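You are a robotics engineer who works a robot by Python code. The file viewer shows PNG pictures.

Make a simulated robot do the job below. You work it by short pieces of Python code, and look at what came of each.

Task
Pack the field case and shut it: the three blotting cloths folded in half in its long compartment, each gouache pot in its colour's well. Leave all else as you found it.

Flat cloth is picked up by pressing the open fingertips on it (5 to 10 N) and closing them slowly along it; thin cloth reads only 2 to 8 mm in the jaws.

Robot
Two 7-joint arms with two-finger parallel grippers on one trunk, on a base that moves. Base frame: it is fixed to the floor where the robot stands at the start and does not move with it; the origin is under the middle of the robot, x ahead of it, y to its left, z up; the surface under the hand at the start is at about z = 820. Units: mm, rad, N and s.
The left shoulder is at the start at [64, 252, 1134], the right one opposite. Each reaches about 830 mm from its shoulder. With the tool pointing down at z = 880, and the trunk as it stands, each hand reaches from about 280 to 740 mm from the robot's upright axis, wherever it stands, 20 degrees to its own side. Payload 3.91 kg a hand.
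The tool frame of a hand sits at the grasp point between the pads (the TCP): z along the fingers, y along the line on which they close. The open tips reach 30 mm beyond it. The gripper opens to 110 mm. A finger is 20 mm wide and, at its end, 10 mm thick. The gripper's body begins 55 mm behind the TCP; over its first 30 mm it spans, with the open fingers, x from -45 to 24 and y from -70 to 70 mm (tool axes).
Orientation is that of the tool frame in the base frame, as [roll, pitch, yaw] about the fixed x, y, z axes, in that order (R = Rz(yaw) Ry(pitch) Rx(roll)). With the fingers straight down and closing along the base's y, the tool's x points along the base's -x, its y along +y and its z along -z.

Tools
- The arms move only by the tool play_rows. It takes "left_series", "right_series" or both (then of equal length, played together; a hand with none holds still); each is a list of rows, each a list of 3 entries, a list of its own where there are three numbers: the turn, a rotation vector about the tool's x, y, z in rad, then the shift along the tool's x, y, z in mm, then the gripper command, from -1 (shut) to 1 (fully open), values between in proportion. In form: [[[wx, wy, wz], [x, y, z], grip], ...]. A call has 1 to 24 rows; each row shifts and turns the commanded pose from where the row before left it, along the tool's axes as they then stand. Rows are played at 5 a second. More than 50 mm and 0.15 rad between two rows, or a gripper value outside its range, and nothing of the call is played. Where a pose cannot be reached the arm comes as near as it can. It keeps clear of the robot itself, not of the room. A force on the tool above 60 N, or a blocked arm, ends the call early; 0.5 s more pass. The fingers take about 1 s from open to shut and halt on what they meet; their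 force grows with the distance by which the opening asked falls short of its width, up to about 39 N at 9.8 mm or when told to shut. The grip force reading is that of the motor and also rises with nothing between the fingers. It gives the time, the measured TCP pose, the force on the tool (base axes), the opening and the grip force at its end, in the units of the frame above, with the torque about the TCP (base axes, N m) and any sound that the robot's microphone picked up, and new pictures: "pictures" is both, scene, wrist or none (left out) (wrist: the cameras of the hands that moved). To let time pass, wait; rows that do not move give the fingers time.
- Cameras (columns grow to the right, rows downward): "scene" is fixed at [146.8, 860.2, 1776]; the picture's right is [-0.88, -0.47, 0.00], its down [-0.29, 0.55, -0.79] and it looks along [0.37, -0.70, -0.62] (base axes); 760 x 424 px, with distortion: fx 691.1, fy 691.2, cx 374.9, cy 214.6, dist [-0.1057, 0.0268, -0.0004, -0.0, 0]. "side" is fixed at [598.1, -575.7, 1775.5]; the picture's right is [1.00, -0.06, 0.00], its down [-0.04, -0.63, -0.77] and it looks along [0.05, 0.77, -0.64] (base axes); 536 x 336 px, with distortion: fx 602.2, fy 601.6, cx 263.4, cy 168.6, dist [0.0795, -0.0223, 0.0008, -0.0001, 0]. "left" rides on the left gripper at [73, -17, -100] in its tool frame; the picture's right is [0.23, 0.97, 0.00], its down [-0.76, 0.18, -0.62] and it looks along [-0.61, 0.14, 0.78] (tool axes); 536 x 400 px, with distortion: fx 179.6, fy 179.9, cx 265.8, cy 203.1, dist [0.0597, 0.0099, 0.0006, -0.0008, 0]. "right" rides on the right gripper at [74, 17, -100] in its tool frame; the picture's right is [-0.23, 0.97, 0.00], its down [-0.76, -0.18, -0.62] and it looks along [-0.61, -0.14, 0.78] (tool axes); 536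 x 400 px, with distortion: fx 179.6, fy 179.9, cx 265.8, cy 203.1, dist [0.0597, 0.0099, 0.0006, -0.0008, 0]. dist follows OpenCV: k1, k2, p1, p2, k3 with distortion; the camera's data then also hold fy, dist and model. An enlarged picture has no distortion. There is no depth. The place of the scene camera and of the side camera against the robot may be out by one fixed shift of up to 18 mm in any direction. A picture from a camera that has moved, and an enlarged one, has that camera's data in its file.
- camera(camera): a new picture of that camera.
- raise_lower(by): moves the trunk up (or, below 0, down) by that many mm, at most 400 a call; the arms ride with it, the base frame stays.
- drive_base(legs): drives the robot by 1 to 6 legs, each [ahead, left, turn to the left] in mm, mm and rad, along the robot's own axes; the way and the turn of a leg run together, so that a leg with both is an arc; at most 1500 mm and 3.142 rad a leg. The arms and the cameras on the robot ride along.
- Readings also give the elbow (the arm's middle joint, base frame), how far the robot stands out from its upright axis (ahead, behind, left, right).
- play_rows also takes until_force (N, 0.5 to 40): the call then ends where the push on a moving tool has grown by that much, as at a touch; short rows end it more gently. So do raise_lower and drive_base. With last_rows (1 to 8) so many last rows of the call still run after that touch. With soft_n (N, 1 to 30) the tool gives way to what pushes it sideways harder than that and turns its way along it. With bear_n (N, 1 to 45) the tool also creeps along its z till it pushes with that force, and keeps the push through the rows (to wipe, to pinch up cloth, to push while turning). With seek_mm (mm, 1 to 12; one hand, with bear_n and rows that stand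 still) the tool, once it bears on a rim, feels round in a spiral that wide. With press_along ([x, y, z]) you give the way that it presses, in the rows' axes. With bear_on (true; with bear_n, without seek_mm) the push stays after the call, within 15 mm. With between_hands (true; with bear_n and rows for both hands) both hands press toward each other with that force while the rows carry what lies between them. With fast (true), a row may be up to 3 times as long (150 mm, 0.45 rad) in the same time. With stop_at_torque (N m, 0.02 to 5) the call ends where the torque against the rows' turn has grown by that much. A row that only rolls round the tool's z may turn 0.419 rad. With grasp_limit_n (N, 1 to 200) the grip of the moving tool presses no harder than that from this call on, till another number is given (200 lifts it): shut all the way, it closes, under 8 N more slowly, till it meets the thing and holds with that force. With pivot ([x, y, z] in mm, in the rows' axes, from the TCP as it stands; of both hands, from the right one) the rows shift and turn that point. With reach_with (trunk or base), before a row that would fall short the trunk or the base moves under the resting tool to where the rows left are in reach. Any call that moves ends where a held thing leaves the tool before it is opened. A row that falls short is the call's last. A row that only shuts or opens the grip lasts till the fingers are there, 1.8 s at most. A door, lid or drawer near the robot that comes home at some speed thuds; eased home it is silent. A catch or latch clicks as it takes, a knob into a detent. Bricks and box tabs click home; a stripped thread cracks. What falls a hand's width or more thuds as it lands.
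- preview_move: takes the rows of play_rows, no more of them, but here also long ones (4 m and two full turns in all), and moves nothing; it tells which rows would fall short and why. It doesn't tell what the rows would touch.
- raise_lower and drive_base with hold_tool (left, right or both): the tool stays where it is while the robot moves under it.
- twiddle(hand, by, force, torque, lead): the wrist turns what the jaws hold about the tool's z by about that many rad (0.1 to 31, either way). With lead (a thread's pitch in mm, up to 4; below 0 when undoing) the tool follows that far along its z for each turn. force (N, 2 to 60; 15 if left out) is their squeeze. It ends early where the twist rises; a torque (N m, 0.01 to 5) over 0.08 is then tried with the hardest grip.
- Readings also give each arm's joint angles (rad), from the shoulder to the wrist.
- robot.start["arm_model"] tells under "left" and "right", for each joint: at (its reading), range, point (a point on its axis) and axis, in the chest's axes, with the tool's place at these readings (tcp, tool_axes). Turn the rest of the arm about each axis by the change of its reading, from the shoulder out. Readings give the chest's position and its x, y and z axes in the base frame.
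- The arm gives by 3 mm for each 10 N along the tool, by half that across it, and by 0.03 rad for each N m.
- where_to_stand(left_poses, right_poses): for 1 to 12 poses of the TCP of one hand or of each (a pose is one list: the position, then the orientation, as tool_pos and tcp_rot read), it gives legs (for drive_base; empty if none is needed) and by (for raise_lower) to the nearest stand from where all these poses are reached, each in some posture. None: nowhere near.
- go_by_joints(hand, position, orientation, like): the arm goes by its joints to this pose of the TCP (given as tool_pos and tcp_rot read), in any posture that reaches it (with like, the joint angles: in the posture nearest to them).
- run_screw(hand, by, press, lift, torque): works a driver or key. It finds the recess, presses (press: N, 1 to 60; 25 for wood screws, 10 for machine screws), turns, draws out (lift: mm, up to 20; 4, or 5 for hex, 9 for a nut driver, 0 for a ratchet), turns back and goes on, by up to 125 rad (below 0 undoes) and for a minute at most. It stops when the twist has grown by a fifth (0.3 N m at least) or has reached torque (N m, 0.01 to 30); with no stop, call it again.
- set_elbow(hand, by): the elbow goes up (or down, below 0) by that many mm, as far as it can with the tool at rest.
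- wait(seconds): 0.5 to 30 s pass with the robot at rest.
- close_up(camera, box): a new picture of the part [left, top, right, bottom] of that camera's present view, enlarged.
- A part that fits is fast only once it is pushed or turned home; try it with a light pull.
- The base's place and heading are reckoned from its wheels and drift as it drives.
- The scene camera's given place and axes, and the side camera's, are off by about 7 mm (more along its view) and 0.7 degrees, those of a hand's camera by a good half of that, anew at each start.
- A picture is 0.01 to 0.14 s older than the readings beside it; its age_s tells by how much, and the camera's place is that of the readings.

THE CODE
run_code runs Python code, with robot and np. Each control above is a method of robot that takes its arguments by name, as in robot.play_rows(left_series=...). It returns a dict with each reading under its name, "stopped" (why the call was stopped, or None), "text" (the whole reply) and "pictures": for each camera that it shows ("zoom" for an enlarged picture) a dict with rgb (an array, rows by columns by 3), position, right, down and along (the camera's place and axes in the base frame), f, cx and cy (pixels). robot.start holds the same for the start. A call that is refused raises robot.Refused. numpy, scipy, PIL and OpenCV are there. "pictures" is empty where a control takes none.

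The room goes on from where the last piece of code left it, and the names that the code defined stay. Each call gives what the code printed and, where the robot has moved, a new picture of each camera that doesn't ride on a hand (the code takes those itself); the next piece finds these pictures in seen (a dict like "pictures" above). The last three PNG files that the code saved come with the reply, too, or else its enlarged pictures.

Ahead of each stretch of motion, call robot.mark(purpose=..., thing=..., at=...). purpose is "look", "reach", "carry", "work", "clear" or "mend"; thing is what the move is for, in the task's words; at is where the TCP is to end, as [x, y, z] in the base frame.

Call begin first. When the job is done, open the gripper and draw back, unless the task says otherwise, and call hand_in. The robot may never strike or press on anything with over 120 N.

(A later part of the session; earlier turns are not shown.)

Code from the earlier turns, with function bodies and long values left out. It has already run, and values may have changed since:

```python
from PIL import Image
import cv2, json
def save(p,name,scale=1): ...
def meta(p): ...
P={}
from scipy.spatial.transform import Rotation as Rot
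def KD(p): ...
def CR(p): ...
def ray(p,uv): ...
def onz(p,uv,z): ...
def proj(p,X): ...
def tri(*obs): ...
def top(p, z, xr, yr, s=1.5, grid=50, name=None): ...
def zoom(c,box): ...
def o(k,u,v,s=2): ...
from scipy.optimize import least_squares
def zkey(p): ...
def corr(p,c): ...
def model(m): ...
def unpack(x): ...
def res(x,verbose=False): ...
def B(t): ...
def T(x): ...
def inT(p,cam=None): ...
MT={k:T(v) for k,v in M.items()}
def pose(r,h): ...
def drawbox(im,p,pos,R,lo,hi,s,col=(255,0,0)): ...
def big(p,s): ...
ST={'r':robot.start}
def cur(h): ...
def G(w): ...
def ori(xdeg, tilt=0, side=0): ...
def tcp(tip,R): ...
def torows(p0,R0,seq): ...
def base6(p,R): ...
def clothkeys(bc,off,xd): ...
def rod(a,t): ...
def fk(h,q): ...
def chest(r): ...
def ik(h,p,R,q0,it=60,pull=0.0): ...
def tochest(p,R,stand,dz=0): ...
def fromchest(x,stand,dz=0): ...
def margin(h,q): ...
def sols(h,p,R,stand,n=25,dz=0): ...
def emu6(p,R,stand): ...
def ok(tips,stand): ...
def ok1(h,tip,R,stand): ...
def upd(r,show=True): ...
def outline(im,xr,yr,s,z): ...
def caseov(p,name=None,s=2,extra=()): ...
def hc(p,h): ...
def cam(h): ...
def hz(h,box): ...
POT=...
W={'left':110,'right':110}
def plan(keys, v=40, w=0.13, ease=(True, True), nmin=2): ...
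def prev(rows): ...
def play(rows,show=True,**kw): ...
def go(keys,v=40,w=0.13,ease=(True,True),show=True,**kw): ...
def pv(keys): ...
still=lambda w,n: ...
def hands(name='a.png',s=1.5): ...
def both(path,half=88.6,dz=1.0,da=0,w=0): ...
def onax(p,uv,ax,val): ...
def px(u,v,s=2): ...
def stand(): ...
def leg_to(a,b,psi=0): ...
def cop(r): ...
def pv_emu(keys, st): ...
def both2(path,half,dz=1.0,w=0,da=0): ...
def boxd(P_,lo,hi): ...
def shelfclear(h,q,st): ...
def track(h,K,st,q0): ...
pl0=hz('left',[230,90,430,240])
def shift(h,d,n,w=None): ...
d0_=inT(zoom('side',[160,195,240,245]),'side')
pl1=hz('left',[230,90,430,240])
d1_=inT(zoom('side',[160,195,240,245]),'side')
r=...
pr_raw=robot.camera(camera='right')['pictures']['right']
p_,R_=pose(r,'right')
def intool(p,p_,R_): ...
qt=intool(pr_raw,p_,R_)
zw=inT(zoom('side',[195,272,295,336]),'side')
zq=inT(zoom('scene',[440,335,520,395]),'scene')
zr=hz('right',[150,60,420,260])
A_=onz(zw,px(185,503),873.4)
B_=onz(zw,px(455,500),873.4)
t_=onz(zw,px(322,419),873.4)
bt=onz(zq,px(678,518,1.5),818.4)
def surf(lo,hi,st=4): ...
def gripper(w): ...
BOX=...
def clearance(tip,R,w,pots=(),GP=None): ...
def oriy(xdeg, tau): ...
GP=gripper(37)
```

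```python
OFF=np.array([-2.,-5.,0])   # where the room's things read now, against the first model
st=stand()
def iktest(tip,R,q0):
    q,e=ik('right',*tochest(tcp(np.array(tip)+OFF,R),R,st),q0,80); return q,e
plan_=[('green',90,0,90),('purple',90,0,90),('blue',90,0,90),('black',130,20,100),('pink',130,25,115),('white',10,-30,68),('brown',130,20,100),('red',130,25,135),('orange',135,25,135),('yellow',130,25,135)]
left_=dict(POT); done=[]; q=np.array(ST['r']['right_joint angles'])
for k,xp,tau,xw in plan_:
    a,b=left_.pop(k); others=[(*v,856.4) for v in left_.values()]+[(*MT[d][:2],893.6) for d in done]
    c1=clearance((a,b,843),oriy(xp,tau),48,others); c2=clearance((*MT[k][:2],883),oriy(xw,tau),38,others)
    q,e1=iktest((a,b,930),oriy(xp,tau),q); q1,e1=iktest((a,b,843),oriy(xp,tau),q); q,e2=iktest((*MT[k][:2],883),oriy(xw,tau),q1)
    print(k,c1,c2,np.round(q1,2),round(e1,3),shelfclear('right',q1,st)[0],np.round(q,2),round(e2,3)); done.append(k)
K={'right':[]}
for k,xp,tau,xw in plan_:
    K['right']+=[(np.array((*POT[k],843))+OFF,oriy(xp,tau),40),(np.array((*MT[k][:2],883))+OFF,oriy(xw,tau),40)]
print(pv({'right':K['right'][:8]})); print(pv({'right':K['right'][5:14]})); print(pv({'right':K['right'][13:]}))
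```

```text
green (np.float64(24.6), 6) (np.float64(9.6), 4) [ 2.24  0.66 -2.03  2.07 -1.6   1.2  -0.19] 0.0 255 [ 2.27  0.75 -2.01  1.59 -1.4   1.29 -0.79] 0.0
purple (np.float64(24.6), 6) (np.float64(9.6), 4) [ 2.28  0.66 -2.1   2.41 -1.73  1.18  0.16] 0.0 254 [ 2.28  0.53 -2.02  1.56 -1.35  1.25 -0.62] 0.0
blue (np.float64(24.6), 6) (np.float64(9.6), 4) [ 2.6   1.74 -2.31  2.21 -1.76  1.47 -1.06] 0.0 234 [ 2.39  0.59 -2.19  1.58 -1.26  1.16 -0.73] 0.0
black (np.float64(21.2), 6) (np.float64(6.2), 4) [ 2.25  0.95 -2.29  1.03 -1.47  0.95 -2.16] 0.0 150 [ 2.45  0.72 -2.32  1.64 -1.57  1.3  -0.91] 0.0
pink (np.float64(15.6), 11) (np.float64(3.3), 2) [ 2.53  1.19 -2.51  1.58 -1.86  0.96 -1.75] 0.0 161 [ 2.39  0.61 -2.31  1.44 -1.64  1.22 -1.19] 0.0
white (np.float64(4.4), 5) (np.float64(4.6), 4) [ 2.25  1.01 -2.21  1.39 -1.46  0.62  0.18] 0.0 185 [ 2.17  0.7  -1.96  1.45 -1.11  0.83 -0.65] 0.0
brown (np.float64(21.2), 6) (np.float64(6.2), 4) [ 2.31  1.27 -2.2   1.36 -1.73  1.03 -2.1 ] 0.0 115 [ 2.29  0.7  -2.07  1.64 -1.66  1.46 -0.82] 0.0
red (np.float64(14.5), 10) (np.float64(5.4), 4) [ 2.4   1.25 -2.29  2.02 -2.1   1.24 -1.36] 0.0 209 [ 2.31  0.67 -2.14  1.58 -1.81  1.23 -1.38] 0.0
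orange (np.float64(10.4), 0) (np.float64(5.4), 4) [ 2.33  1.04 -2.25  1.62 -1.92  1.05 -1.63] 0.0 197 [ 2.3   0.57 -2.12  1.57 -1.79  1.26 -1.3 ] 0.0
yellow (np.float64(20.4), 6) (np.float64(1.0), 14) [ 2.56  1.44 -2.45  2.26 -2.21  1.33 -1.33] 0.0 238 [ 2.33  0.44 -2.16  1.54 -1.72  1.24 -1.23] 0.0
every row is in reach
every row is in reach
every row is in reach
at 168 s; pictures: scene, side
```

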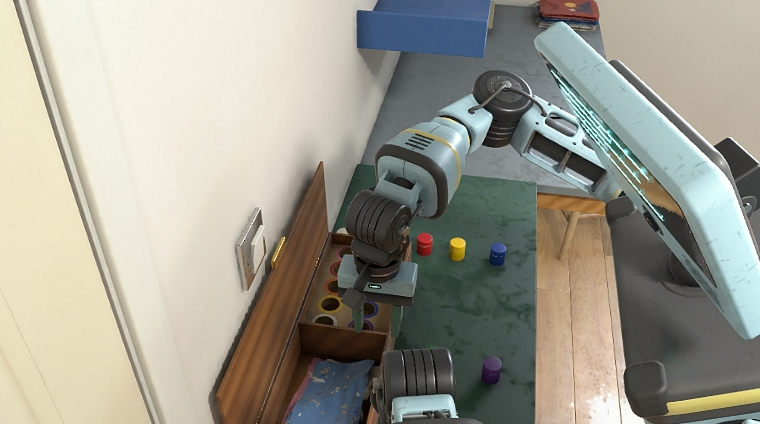

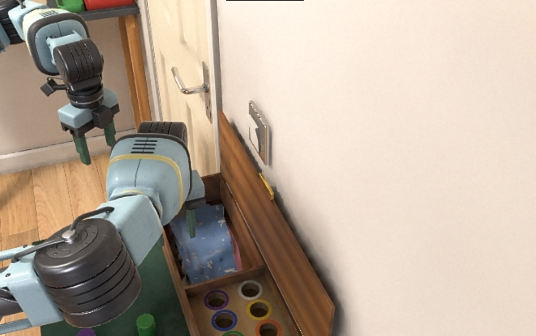

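```python
from scipy.ndimage import map_coordinates, gaussian_filter
WELLS=['black','brown','green','blue','purple','pink','red','orange','yellow','white']
PR,PH=16.0,37.7
def hidden(p,X,cyls=(),skip=3.0,h='right',off=None):
    off=OFF if off is None else off
    C=np.array(p['position']); L=np.linalg.norm(X-C,axis=1,keepdims=True); d=(C-X)/L
    S_=X[:,None]+d[:,None]*np.linspace(skip,150,90)[None,:,None]; hid=np.zeros(len(X),bool)
    ins=lambda Q,lo,hi,m:((Q>np.array(lo)-m)&(Q<np.array(hi)+m)).all(-1).any(-1)
    for lo,hi in BOX[:4]: hid|=ins(S_-off,lo,hi,1.0)
    p_,R_=cur(h); Q=(S_-p_)@R_; Q[...,1]=np.abs(Q[...,1]); w=ST['r'][h+'_width']
    for lo,hi in[((-10,w/2,13),(10,w/2+10,30)),((-11,w/2,-58),(11,w/2+15,13)),((-45,0,-105),(24,54,-54))]: hid|=ins(Q,lo,hi,2.5)
    for a,b,z0 in cyls: hid|=((np.hypot(S_[...,0]-a,S_[...,1]-b)<PR+1.5)&(S_[...,2]>z0-1.5)&(S_[...,2]<z0+PH+1.5)).any(-1)
    return hid
def edgefit(p,gen,x0,prior,ranges=(14,8,4,3),name=None,s=2):
    im=gaussian_filter(np.asarray(p['rgb']).astype(float),(.8,.8,0)); im=np.sqrt(im+8)*16; H_,W_=im.shape[:2]; x=np.array(x0,float)
    for rg in ranges:
        X,X2,keep=gen(x,True); uv=proj(p,X); tg=proj(p,X2)-uv; tg/=np.linalg.norm(tg,axis=1,keepdims=True)+1e-9; n=np.stack([-tg[:,1],tg[:,0]],1)
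        keep=keep&(uv[:,0]>rg+2)&(uv[:,0]<W_-rg-3)&(uv[:,1]>rg+2)&(uv[:,1]<H_-rg-3)
        t=np.arange(-rg,rg+.01,.25); Q=uv[:,None]+n[:,None]*t[None,:,None]
        V=np.stack([map_coordinates(im[...,c],[Q[...,1],Q[...,0]],order=1,mode='nearest') for c in range(3)],-1)
        g=np.linalg.norm(gaussian_filter(np.gradient(V,axis=1),(0,2,0)),axis=-1)*4*np.exp(-.5*(t/rg)**2*.8); j=g.argmax(1); gm=g.max(1)
        keep&=(gm>2.5)&(j>0)&(j<len(t)-1); tgt=uv+n*t[j][:,None]
        if keep.sum()<8: print('few edges',keep.sum()); break
        fres=lambda y: np.r_[((proj(p,gen(y,False)[0])-tgt)*n).sum(1)[keep],(y-x0)/np.array(prior)]
        x=least_squares(fres,x,loss='cauchy',f_scale=max(.7,rg/6)).x
    e=fres(x)[:-len(x)]; out=big(p,s)
    for u in proj(p,gen(x,False)[0])[keep]: cv2.circle(out,tuple(np.round((u+.5)*s-.5).astype(int)),2,(0,255,255),-1)
    if name: Image.fromarray(out).save(name)
    return x,(int(keep.sum()),round(float(np.median(np.abs(e))),2),round(float((np.abs(e)<1.5).mean()),2)),out
def circ(c,rad,t): return np.asarray(c)+np.stack([rad*np.cos(t),rad*np.sin(t),0*t],1)
def fitpot(p,c0,prior=(6,6,4),ranges=(20,10,5,3),others=(),s=1.5):
    # c0: centre of the pot's foot
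    C=np.array(p['position']); az=np.arctan2(C[1]-c0[1],C[0]-c0[0]); D=np.hypot(*(C-c0)[:2]); be=np.arccos(min(PR/D,1))
    tb=az+np.linspace(-be+.15,be-.15,36); tt=az+np.linspace(be+.15,2*np.pi-be-.15,44); zs=np.linspace(3,PH-3,10)
    def gen(c,full):
        f_=lambda e: np.vstack([circ(c+[0,0,.25],PR-.2,tb+e),circ(c+[0,0,PH-.25],PR-.2,tt+e)]+[np.stack([c[0]+PR*np.cos(az+sg*be)+0*zs,c[1]+PR*np.sin(az+sg*be)+0*zs,c[2]+zs+e*10],1) for sg in(1,-1)])
        X=f_(0)
        return (X,f_(.01),~hidden(p,X,others,skip=.1)) if full else (X,)
    return edgefit(p,gen,c0,prior,ranges,s=s)
def fittray(p,x0,cyls=(),ks=WELLS,prior=(6,6,4),ranges=(14,8,4,3),s=1.5):
    t=np.linspace(0,2*np.pi,48,endpoint=False)
    def gen(x,full):
        f_=lambda e: np.vstack([circ(MT[k]+x,23.1,t+e) for k in ks]); X=f_(0)
        return (X,f_(.01),~hidden(p,X,cyls,off=x)) if full else (X,)
    return edgefit(p,gen,x0,prior,ranges,s=s)
def zat(X,half=75,h='right'):
    # enlarged hand picture round a point
    p=cam(h); u,v=proj(p,np.array(X,float)); u=np.clip(u,half,536-half); v=np.clip(v,half*.74,400-half*.74)
    return hz(h,[int(u-half),int(v-half*.74),int(u+half),int(v+half*.74)])
z1=zat(np.array((*POT['purple'],837))+OFF,45); c,qual,o1=fitpot(z1,np.array((*POT['purple'],818.4))+OFF); print(c,qual)
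z2=zat(MT['yellow']+OFF,60); x,qual,o2=fittray(z2,OFF); print(x,qual)
Image.fromarray(np.hstack([o1,o2])).save('a.png')
```

```text
[327.26929958 -19.57145636 814.39794854] (99, 0.22, 0.99)
[-0.91976364 -5.5384598  -3.37210989] (90, 1.42, 0.51)
at 168 s; pictures: a.png
```

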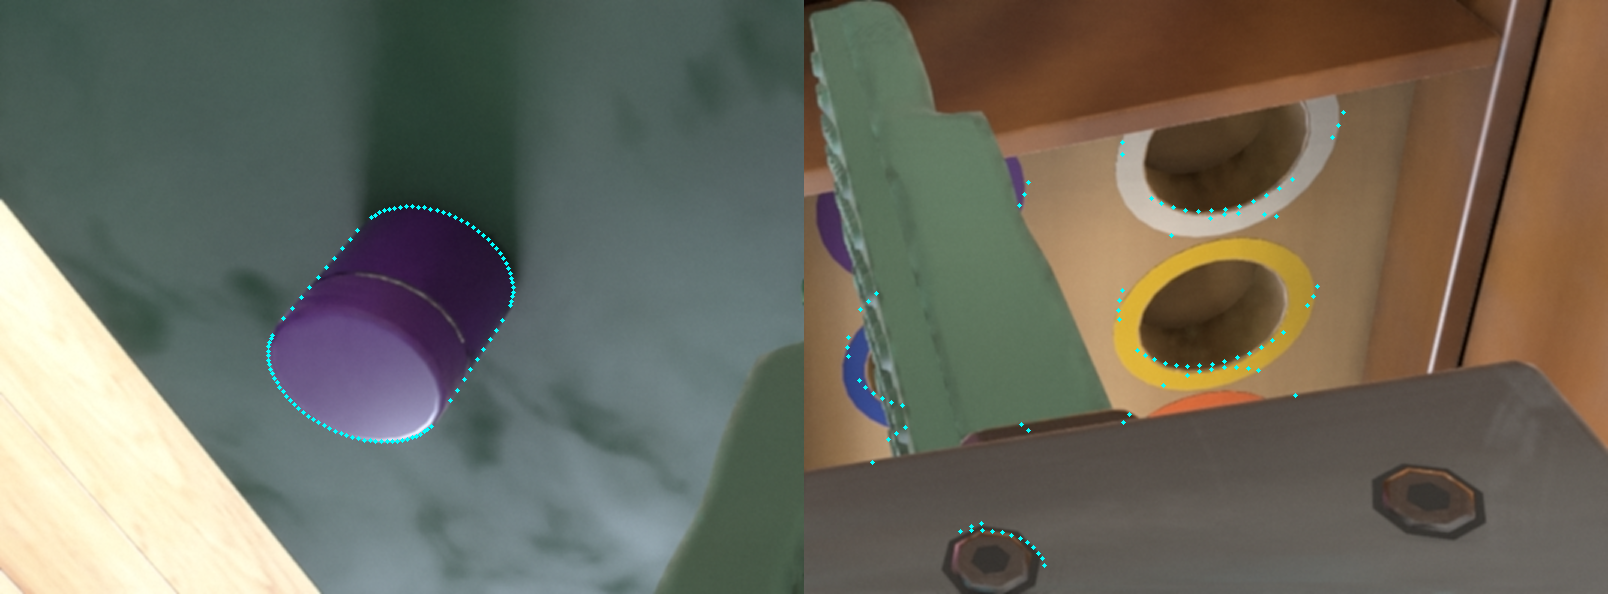

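```python
def hidden(p,X,cyls=(),skip=3.0,h='right',off=None):
    off=OFF if off is None else off
    C=np.array(p['position']); L=np.linalg.norm(X-C,axis=1,keepdims=True); d=(C-X)/L
    S_=X[:,None]+d[:,None]*(skip+(L-skip-15)*np.linspace(0,1,110)[None,:])[...,None]; hid=np.zeros(len(X),bool)
    ins=lambda Q,lo,hi,m:((Q>np.array(lo)-m)&(Q<np.array(hi)+m)).all(-1).any(-1)
    for lo,hi in BOX[:4]: hid|=ins(S_-off,lo,hi,1.0)
    p_,R_=cur(h); Q=(S_-p_)@R_; Q[...,1]=np.abs(Q[...,1]); w=ST['r'][h+'_width']
    for lo,hi in[((-10,w/2,13),(10,w/2+10,30)),((-11,w/2,-58),(11,w/2+15,13)),((-45,0,-105),(24,54,-54))]: hid|=ins(Q,lo,hi,2.5)
    for a,b,z0 in cyls: hid|=((np.hypot(S_[...,0]-a,S_[...,1]-b)<PR+1.5)&(S_[...,2]>z0-1.5)&(S_[...,2]<z0+PH+1.5)).any(-1)
    return hid
def fittray(p,x0,cyls=(),ks=WELLS,prior=(6,6,5),s=1.5,span=7):
    t=np.linspace(0,2*np.pi,40,endpoint=False)
    def gen(x,full):
        f_=lambda e: np.vstack([circ(MT[k]+x,rad,t+e) for k in ks for rad in(23.1,17.3)]); X=f_(0)
        return (X,f_(.01),~hidden(p,X,cyls,off=x)) if full else (X,)
    im=gaussian_filter(np.sqrt(np.asarray(p['rgb']).astype(float)+8),(1.6,1.6,0)); gy,gx=np.gradient(im,axis=(0,1))
    X,X2,keep=gen(np.array(x0,float),True); uv=proj(p,X); tg=proj(p,X2)-uv; tg/=np.linalg.norm(tg,axis=1,keepdims=True)+1e-9; n=np.stack([-tg[:,1],tg[:,0]],1)
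    H_,W_=im.shape[:2]; keep&=(uv[:,0]>0)&(uv[:,0]<W_)&(uv[:,1]>0)&(uv[:,1]<H_); X=X[keep]; n=n[keep]; best=(-1,None)
    for dz in(-4,-2,0,2,4):
        g=np.arange(-span,span+.1,.7); Dd=np.stack(np.meshgrid(g,g,[dz],indexing='ij'),-1).reshape(-1,3)
        U=np.round(proj(p,X[None]+Dd[:,None])).astype(int); u=np.clip(U[...,0],0,W_-1); v=np.clip(U[...,1],0,H_-1)
        sc=np.minimum(np.linalg.norm(gx[v,u]*n[None,:,0,None]+gy[v,u]*n[None,:,1,None],axis=-1),.5).sum(1); j=sc.argmax()
        if sc[j]>best[0]: best=(sc[j],Dd[j])
    return edgefit(p,gen,np.array(x0)+best[1],prior,(5,3,3),s=s)
x,qual,o2=fittray(z2,OFF); print(x,qual)
Image.fromarray(o2).save('a.png')
```

```text
[ -2.89814566 -10.40067726  -0.66817595] (86, 0.29, 0.9)
at 168 s; pictures: a.png
```

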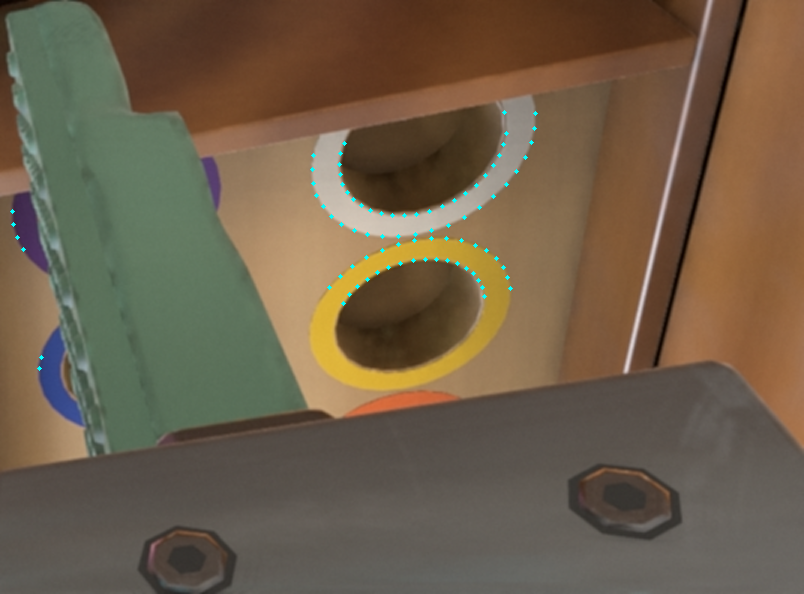

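```python
OFF=np.array([-2.,-8.,0]); OFFC=np.array([-2.9,-10.4,-0.7]); ZTR=817.0
DONE=[]; LEFT=dict(POT); HELD={}
def potcyl(k): return (POT[k][0]+OFFC[0],POT[k][1]+OFFC[1],ZTR)
def seated(): return [(MT[d][0]+OFFC[0],MT[d][1]+OFFC[1],855.6+OFFC[2]) for d in DONE]
def measure_held(k,c0):
    z=zat(np.array(c0)+[0,0,19],50); c,qual,o1=fitpot(z,np.array(c0,float),prior=(6,6,3),others=[potcyl(j) for j in LEFT if j!=k])
    p_,R_=cur('right'); HELD['t']=R_.T@(c-p_); HELD['ax']=R_.T@np.array([0,0,1.]); print('pot foot',np.round(c,1),qual,'in tool',np.round(HELD['t'],1)); return o1
def grasp(k,xd,tau,via,at=None,depth=13,v=36):
    R=oriy(xd,tau); a,b=(np.array(POT[k])+OFF[:2]) if at is None else at; zt=ZTR+PH-depth
    robot.mark(purpose='reach',thing=k+' gouache pot',at=B(tcp((a,b,zt),R)).tolist())
    go({'right':via+[((a,b,zt+48),R,48),((a,b,zt),R,48)]},v=v,show=False)
    r=play({'right':still(25,1)})
    LEFT.pop(k,None); p_,R_=cur('right'); tip=p_+30*R_[:,2]
    return measure_held(k,(tip[0]-1,tip[1]-2,ZTR))
o1=grasp('green',90,0,[((470,5,945),ori(90),48)])
Image.fromarray(o1).save('a.png')
```

```text
t 170.2 stopped None base [-28.2, 137.8, 0.29] chest [13.8, 153.7, 1147.3]
  left tip [429.3 329.6 988.6] z [ 0.003  0.002 -1.   ] xdeg 125.2 w 61.0 gf 0.0 F [ 0.2 -0.1  0.4] q [ 2.24  0.82 -1.58  2.12  1.76 -1.62  0.35]
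  right tip [434.3 -22.8 841.8] z [-0.002 -0.002 -1.   ] xdeg 90.2 w 30.6 gf 21.1 F [0.  0.1 0.7] q [ 2.22  0.67 -2.04  2.07 -1.61  1.19 -0.21]
  > right joints allow a turn about the tool's z of: [3.142, -2.793]
pot foot [433.7 -25.2 814.4] (59, 0.28, 0.98) in tool [-2.3 -0.5 57.4]
at 170 s; pictures: scene, side, a.png
```

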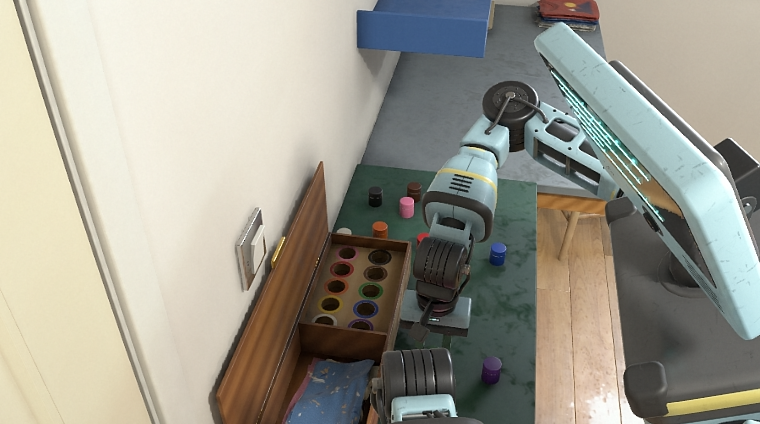

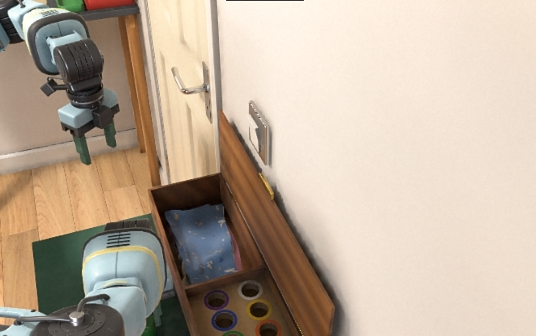

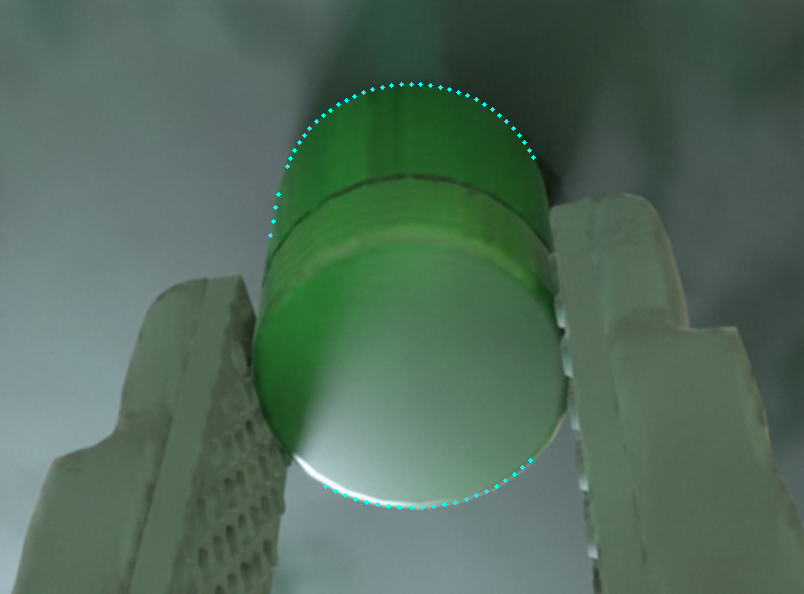

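```python
def tip_for(foot,R): return np.array(foot,float)-R@HELD['t']+30*R[:,2]
def foot(): p_,R_=cur('right'); return p_+R_@HELD['t']
def carry(k,xd,tau,via,hov=8,v=34):
    R=oriy(xd,tau); wl=MT[k]+OFFC
    robot.mark(purpose='carry',thing=k+' gouache pot',at=B(tcp(tip_for(wl-[0,0,17.8],R),R)).tolist())
    K=[(tip_for(f_,Q),Q,25) for f_,Q in via]+[(tip_for(wl+[0,0,40],R),R,25),(tip_for(wl+[0,0,hov],R),R,25)]
    r=go({'right':K},v=v,show=False); return look(k)
def look(k):
    f_=foot(); z=zat(MT[k]+OFFC,95); x,qual,o2=fittray(z,OFFC,seated()+[tuple(f_)],span=5)
    HELD['well']=MT[k]+x; HELD['x']=x; r=ST['r']
    print('w',r['right_width'],'gf',r['right_gripper_force'],'tray',np.round(x,1),qual,'well - foot',np.round(MT[k]+x-f_,1))
    # outline of the held pot as measured at the grasp
    t=np.linspace(0,2*np.pi,60)
    for u in proj(z,np.vstack([circ(f_,PR,t),circ(f_+[0,0,PH],PR,t)])): cv2.circle(o2,tuple(np.round((u+.5)*1.5-.5).astype(int)),1,(255,0,255),-1)
    return o2
f0=foot()
o2=carry('green',90,0,[(f0+[0,0,35],ori(90)),((470,-55,908),ori(90)),((535,-112,922),ori(90))])
Image.fromarray(o2).save('a.png')
def fixedview(k,name='b.png'):
    ims=[]
    for c,hw in(('scene',30),('side',24)):
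        p=inT(P[c],c); u,v=proj(p,MT[k]+[0,0,12]); Hh,Ww=P[c]['rgb'].shape[:2]
        if v<Hh-5:
            v=min(v,Hh-hw*.65); z=inT(zoom(c,[int(u-hw),int(v-hw*.65),int(u+hw),int(v+hw*.65)]),c); im=big(z,1); ims.append(cv2.resize(im,(int(im.shape[1]*450/im.shape[0]),450),interpolation=cv2.INTER_CUBIC))
    Image.fromarray(np.hstack(ims)).save(name)
fixedview('green')
```

```text
w 30.6 gf 21.0 tray [ -3.5 -10.   -1.7] (310, 0.77, 0.83) well - foot [-0.8  1.5 -8.9]
at 172 s; pictures: scene, side, a.png, b.png
```

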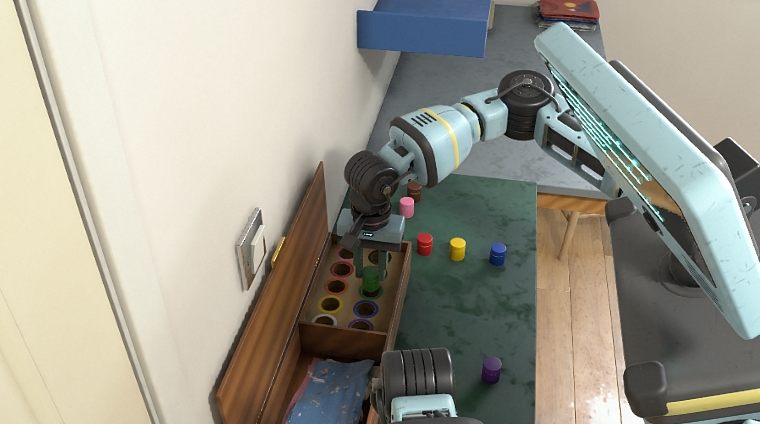

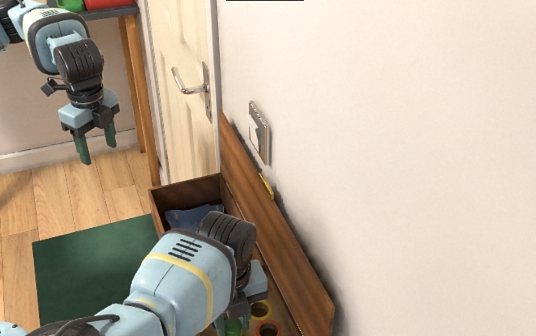

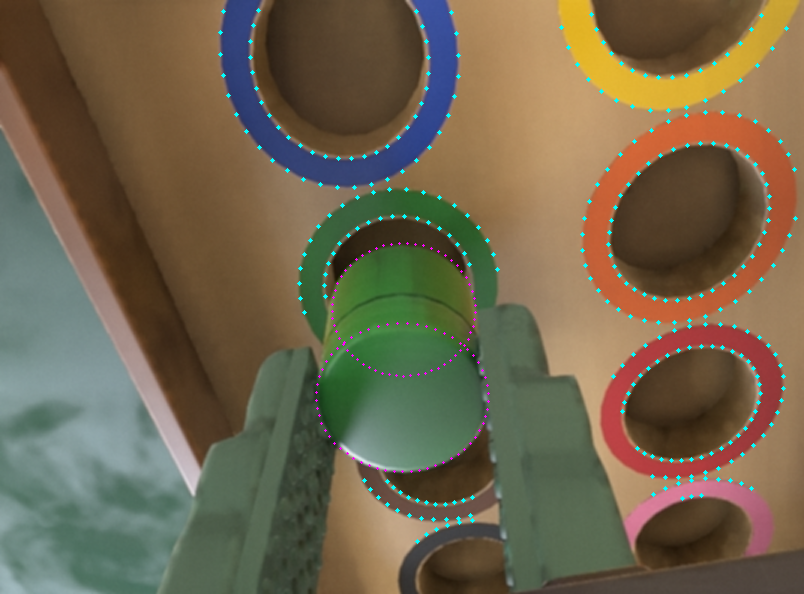

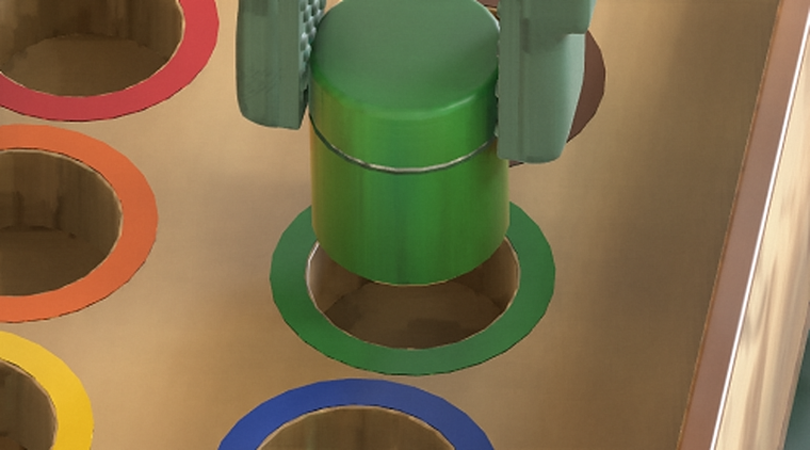

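```python
def look(k):
    f_=foot(); z=zat(MT[k]+OFFC,95); cy=seated()+[tuple(f_)]; x,qual,o2=fittray(z,OFFC,cy,span=5)
    near=[j for j in WELLS if np.linalg.norm(MT[j]-MT[k])<50]; t=np.linspace(0,2*np.pi,48,endpoint=False)
    def gen(y,full):
        g_=lambda e: np.vstack([circ(MT[j]+y,rad,t+e) for j in near+[k] for rad in(23.1,17.3)]); X=g_(0)
        return (X,g_(.01),~hidden(z,X,cy,off=y)) if full else (X,)
    x2,q2,_=edgefit(z,gen,x,(1.5,1.5,.15),(3,3))
    HELD['well']=MT[k]+x2; HELD['x']=x2; r=ST['r']
    print('w',r['right_width'],'gf',r['right_gripper_force'],'tray',np.round(x,1),qual,'local',np.round(x2,1),q2,'well - foot',np.round(MT[k]+x2-f_,1))
    t=np.linspace(0,2*np.pi,60)
    for u in proj(z,np.vstack([circ(f_,PR,t),circ(f_+[0,0,PH],PR,t)])): cv2.circle(o2,tuple(np.round((u+.5)*1.5-.5).astype(int)),1,(255,0,255),-1)
    return o2
def insert(k,bias=(0,0),force=4):
    d=HELD['well']-foot()+np.array([*bias,0]); p_,R_=cur('right'); row=lambda v:[[0,0,0],(R_.T@np.array(v,float)).tolist(),G(25)]
    rows=[row((d[0]*.7,d[1]*.7,-1.5)),row((d[0]*.3,d[1]*.3,-2))]; rem=-d[2]-3.5+17.8+1.5; n=int(np.ceil(rem/3.6)); rows+=[row((0,0,-rem/n))]*n
    r=play({'right':rows},show=False,until_force=force); dd=foot()-HELD['well']; F_=T(r['right_ft_force'])
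    print('foot - well',np.round(dd,1),'F',np.round(F_,1),'M',np.round(T(r['right_moment']),2),'w',r['right_width']); return dd[2]
look('green'); dz=insert('green'); fixedview('green')
```

```text
w 30.6 gf 21.0 tray [ -3.5 -10.   -1.8] (310, 0.76, 0.83) local [ -3.8 -10.2  -1.8] (185, 0.65, 0.94) well - foot [-1.   1.3 -9. ]
foot - well [ -0.5   0.4 -18. ] F [-0.2  0.1  0.6] M [-0.03 -0.02 -0.01] w 30.6
at 175 s; pictures: scene, side, b.png
```

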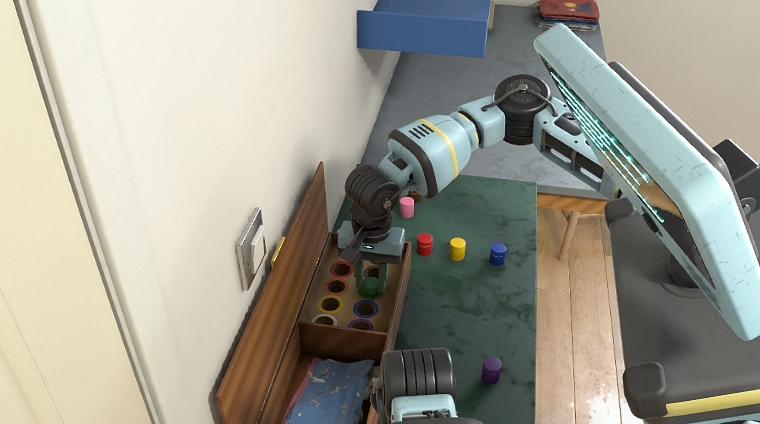

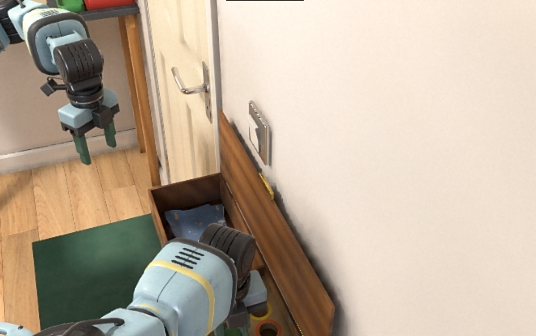

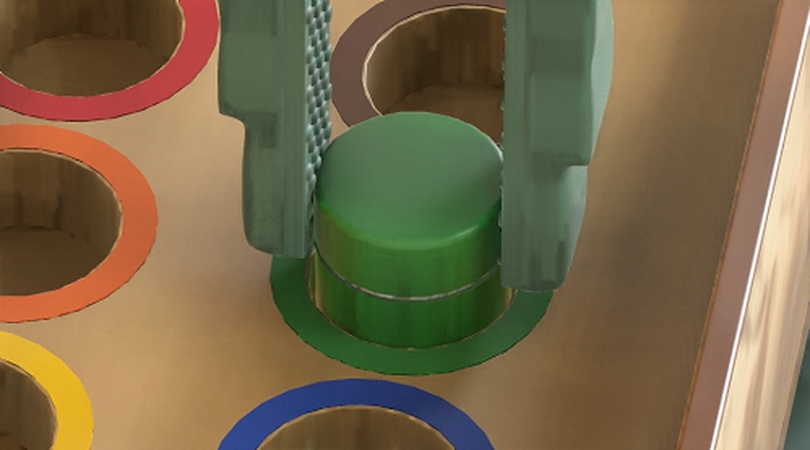

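```python
def release(k,w=40):
    p_,R_=cur('right'); tip=p_+30*R_[:,2]
    robot.mark(purpose='clear',thing=k+' gouache pot',at=B(p_+[0,0,45]).tolist())
    play({'right':still(w,1)},show=False); DONE.append(k)
    return [(tip+[0,0,20],R_,w),(tip+[-6,0,42],R_,44)]
via=release('green')
o1=grasp('purple',90,0,via+[((480,-90,935),ori(90),48),((380,-35,910),ori(90),48)],at=(332,-15))
f0=foot()
o2=carry('purple',90,0,[(f0+[0,0,35],ori(90)),((420,-25,900),ori(90)),((530,-36,922),ori(90))])
Image.fromarray(np.hstack([o1,o2])).save('a.png')
```

```text
t 178.5 stopped None base [-28.2, 137.8, 0.29] chest [14.1, 153.8, 1145.6]
  left tip [429.2 329.6 988.6] z [ 0.003  0.002 -1.   ] xdeg 125.2 w 61.0 gf 0.0 F [ 0.2 -0.1  0.3] q [ 2.24  0.82 -1.58  2.12  1.76 -1.62  0.35]
  right tip [331.9 -15.2 842.5] z [ 0.004 -0.002 -1.   ] xdeg 90.1 w 30.8 gf 23.7 F [-0.2 -0.1  1.1] q [ 2.23  0.69 -2.06  2.42 -1.76  1.22  0.15]
  > right joints allow a turn about the tool's z of: [2.967, -3.142]
pot foot [331.3 -17.9 815.3] (60, 0.25, 0.97) in tool [-2.6 -0.7 57.2]
w 30.6 gf 24.0 tray [-3.4 -9.9 -1.6] (179, 0.5, 0.9) local [-3.5 -9.9 -1.6] (79, 0.69, 0.9) well - foot [-1.5  1.2 -7.4]
at 181 s; pictures: scene, side, a.png
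```

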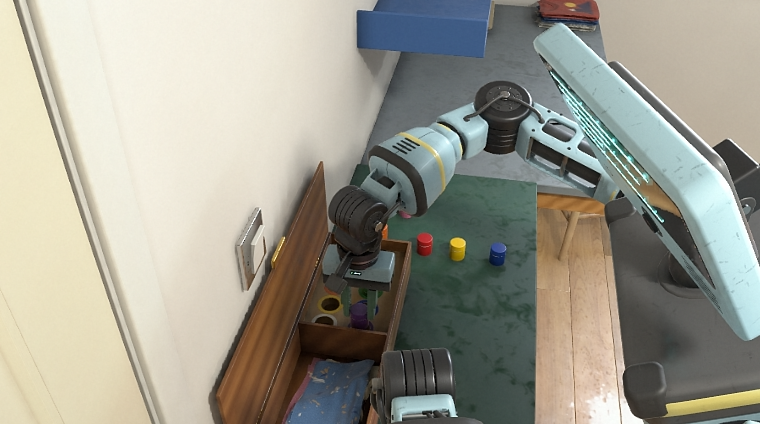

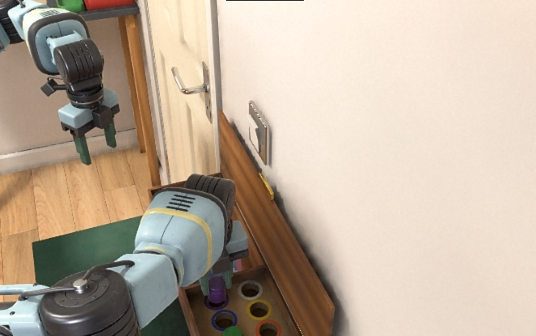

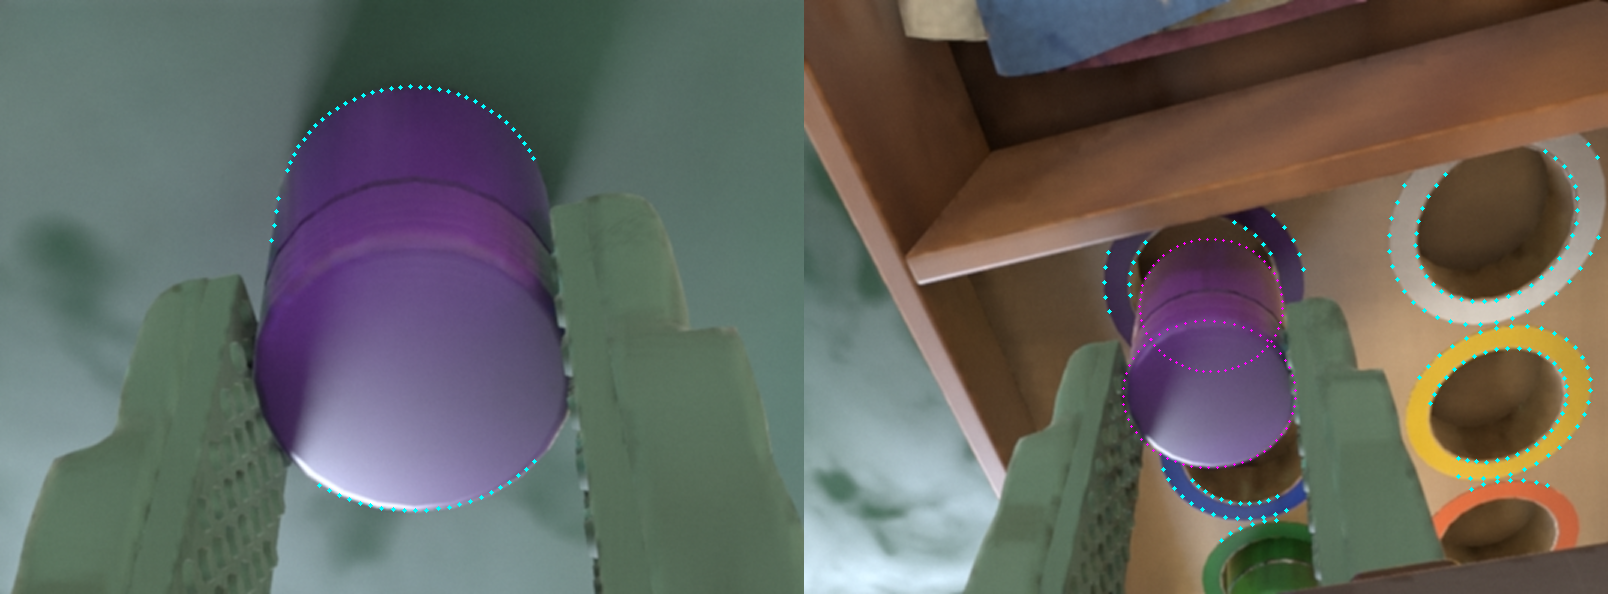

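```python
dz=insert('purple')
if dz<-14:
    OFFC=np.array([-3.5,-10,-1.6])
    via=release('purple')
    o1=grasp('blue',90,0,via+[((480,-130,935),ori(90),48),((375,-280,912),ori(90),48)])
    f0=foot()
    o2=carry('blue',90,0,[(f0+[0,0,45],ori(90)),((410,-225,900),ori(90)),((530,-110,922),ori(90))])
    Image.fromarray(np.hstack([o1,o2])).save('a.png')
```

```text
foot - well [ -0.9   0.1 -18.2] F [ 0.1 -0.   2.4] M [-0.08  0.05 -0.01] w 30.6
t 188.0 stopped None base [-28.2, 137.8, 0.29] chest [14.1, 153.7, 1146.5]
  left tip [429.3 329.6 988.6] z [ 0.003  0.002 -1.   ] xdeg 125.2 w 61.0 gf 0.0 F [ 0.3 -0.1  0.5] q [ 2.24  0.82 -1.58  2.12  1.76 -1.62  0.35]
  right tip [ 335.1 -322.3  841.5] z [-0.004  0.005 -1.   ] xdeg 89.8 w 30.8 gf 21.5 F [0.4 0.4 0.5] q [ 2.36  1.71 -2.12  2.19 -1.74  1.41 -1.07]
  > right joints allow a turn about the tool's z of: [4.014, -1.92]
pot foot [ 334.  -325.7  815.5] (58, 0.48, 0.88) in tool [-3.6 -0.9 55.9]
w 30.8 gf 21.7 tray [-3.3 -9.9 -1.6] (234, 0.54, 0.89) local [ -3.6 -10.3  -2.8] (109, 0.3, 0.83) well - foot [-0.6 -0.6 -9.1]
at 191 s; pictures: scene, side, a.png
```

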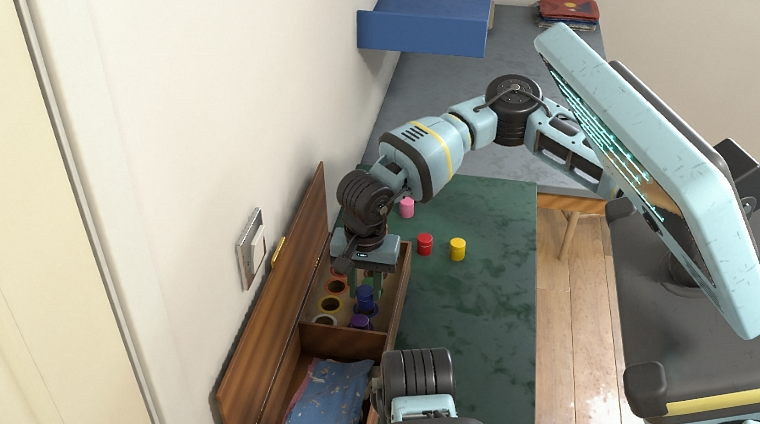

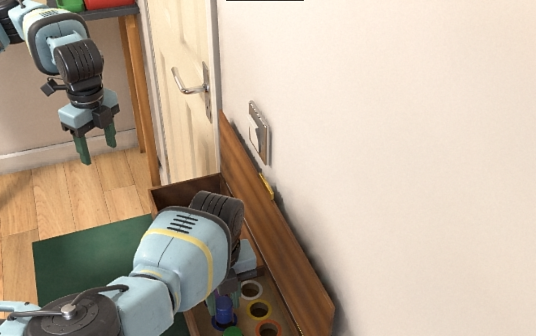

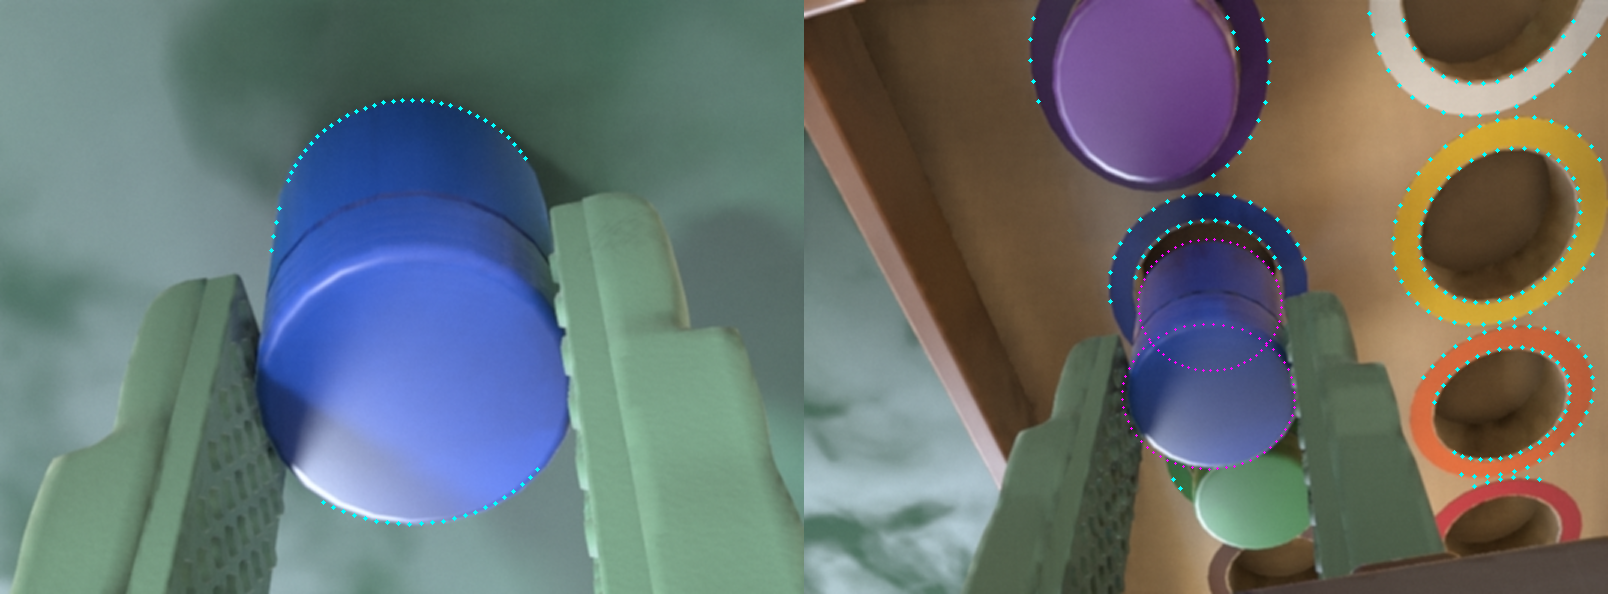

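```python
def look(k):
    f_=foot(); z=zat(MT[k]+OFFC,95); cy=seated()+[tuple(f_)]; x,qual,o2=fittray(z,OFFC,cy,span=5)
    near=[j for j in WELLS if np.linalg.norm(MT[j]-MT[k])<50]; t=np.linspace(0,2*np.pi,48,endpoint=False)
    def gen(y,full):
        y=np.r_[y,x[2]]; g_=lambda e: np.vstack([circ(MT[j]+y,rad,t+e) for j in near+[k] for rad in(23.1,17.3)]); X=g_(0)
        return (X,g_(.01),~hidden(z,X,cy,off=y)) if full else (X,)
    x2,q2,_=edgefit(z,gen,x[:2],(1.5,1.5),(3,3)); x2=np.r_[x2,x[2]]
    HELD['well']=MT[k]+x2; HELD['x']=x2; r=ST['r']
    print('w',r['right_width'],'gf',r['right_gripper_force'],'F',np.round(T(r['right_ft_force']),1),'tray',np.round(x,1),qual,'local',np.round(x2,1),q2,'well - foot',np.round(MT[k]+x2-f_,1))
    t=np.linspace(0,2*np.pi,60)
    for u in proj(z,np.vstack([circ(f_,PR,t),circ(f_+[0,0,PH],PR,t)])): cv2.circle(o2,tuple(np.round((u+.5)*1.5-.5).astype(int)),1,(255,0,255),-1)
    return o2
look('blue'); dz=insert('blue')
lf=dict(LEFT); dn=DONE+['blue']
for k,xp,tau,xw in [('pink',125,25,115),('red',130,25,135),('orange',140,25,135),('yellow',130,25,135),('white',0,-30,68),('black',115,20,95),('brown',115,20,95)]:
    a,b=lf.pop(k); others=[(*v,856.4) for v in lf.values()]+[(*MT[d][:2],893.6) for d in dn]
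    print(k,clearance((a,b,843),oriy(xp,tau),48,others),[clearance((*MT[k][:2],z_),oriy(xw,tau),w_,others) for z_,w_ in((882,38),(882,32),(920,38))]); dn.append(k)
if dz<-14:
    via=release('blue')
    o1=grasp('pink',125,25,via+[((545,-220,935),oriy(102,9),48),((538,-390,915),oriy(120,22),48)])
    Image.fromarray(o1).save('a.png')
```

```text
w 30.8 gf 21.7 F [ 0.2  0.4 -0.5] tray [-3.3 -9.9 -1.6] (234, 0.51, 0.91) local [ -3.4 -10.   -1.6] (112, 0.58, 0.93) well - foot [-0.4 -0.3 -7.9]
STOPPED stopped in row 9 (right hand): the force on the tool changed by as much as was asked; the commanded pose now lies on the row's line, as far along as the tool got
foot - well [ -0.8  -0.1 -17.6] F [-0.  -0.1  0.6] M [ 0.02 -0.01  0.  ] w 30.8
pink (np.float64(18.2), 12) [(np.float64(3.3), 2), (np.float64(4.4), 4), (np.float64(7.0), 8)]
red (np.float64(14.5), 13) [(np.float64(4.4), 4), (np.float64(4.4), 4), (np.float64(19.0), 8)]
orange (np.float64(10.4), 0) [(np.float64(4.4), 4), (np.float64(4.4), 4), (np.float64(19.0), 8)]
yellow (np.float64(20.4), 6) [(np.float64(4.4), 4), (np.float64(4.4), 4), (np.float64(19.0), 8)]
white (np.float64(7.7), 2) [(np.float64(3.6), 4), (np.float64(3.6), 4), (np.float64(7.2), 8)]
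black (np.float64(21.2), 6) [(np.float64(5.2), 4), (np.float64(5.2), 4), (np.float64(28.1), 0)]
brown (np.float64(21.2), 6) [(np.float64(5.2), 4), (np.float64(5.2), 4), (np.float64(28.1), 0)]
t 198.7 stopped None base [-28.2, 137.8, 0.29] chest [13.8, 153.4, 1147.4]
  left tip [429.3 329.6 988.6] z [ 0.003  0.002 -1.   ] xdeg 125.1 w 61.0 gf 0.2 F [ 0.5 -0.1  0.2] q [ 2.23  0.82 -1.57  2.12  1.76 -1.62  0.35]
  right tip [ 546.4 -445.9  843.2] z [ 0.249 -0.351 -0.903] xdeg 125.2 w 30.6 gf 22.8 F [-1.  -0.2 -0.6] q [ 2.25  1.23 -2.15  1.54 -1.96  1.09 -1.72]
  > right joints allow a turn about the tool's z of: [4.712, -1.222]
pot foot [ 546.7 -447.7  815.7] (66, 0.25, 1.0) in tool [10.4 -0.9 55.6]
at 199 s; pictures: scene, side, a.png
```

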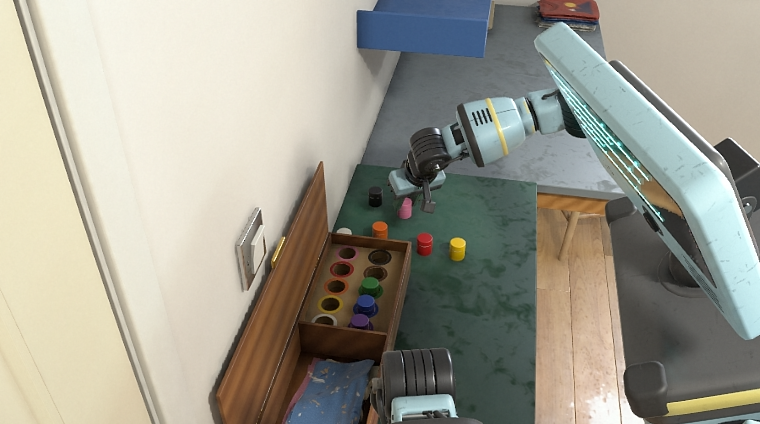

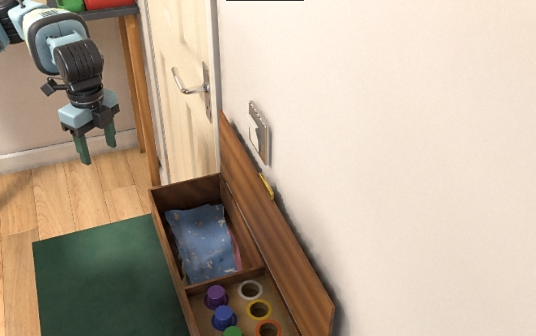

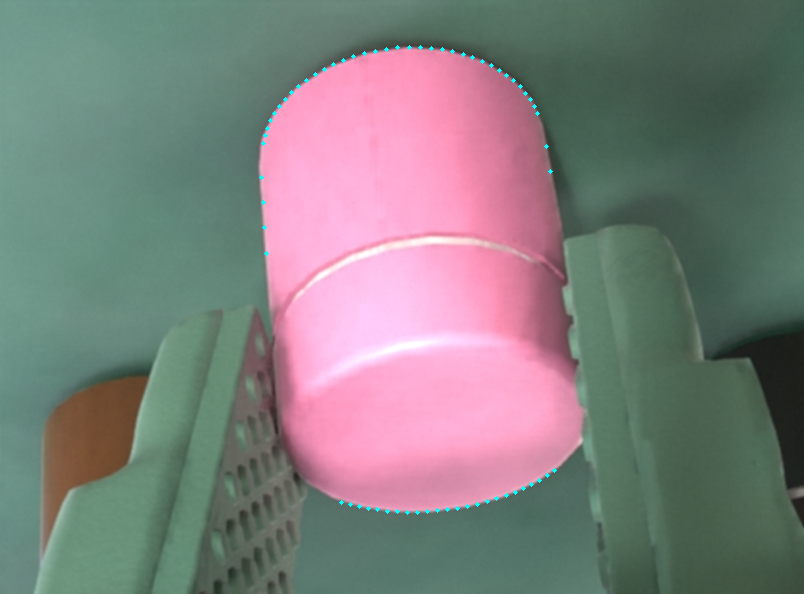

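```python
f0=foot()
o2=carry('pink',115,25,[(f0+[0,0,45],oriy(125,25)),((565,-350,905),oriy(121,25)),((605,-262,922),oriy(116,25))])
Image.fromarray(o2).save('a.png'); fixedview('pink')
```

```text
w 30.6 gf 21.9 F [-0.9  0.1 -1.1] tray [ -2.7 -10.7  -1.1] (186, 0.56, 0.87) local [ -2.6 -10.7  -1.1] (177, 0.49, 0.9) well - foot [ 1.3 -1.1 -7.6]
at 202 s; pictures: scene, side, a.png, b.png
```

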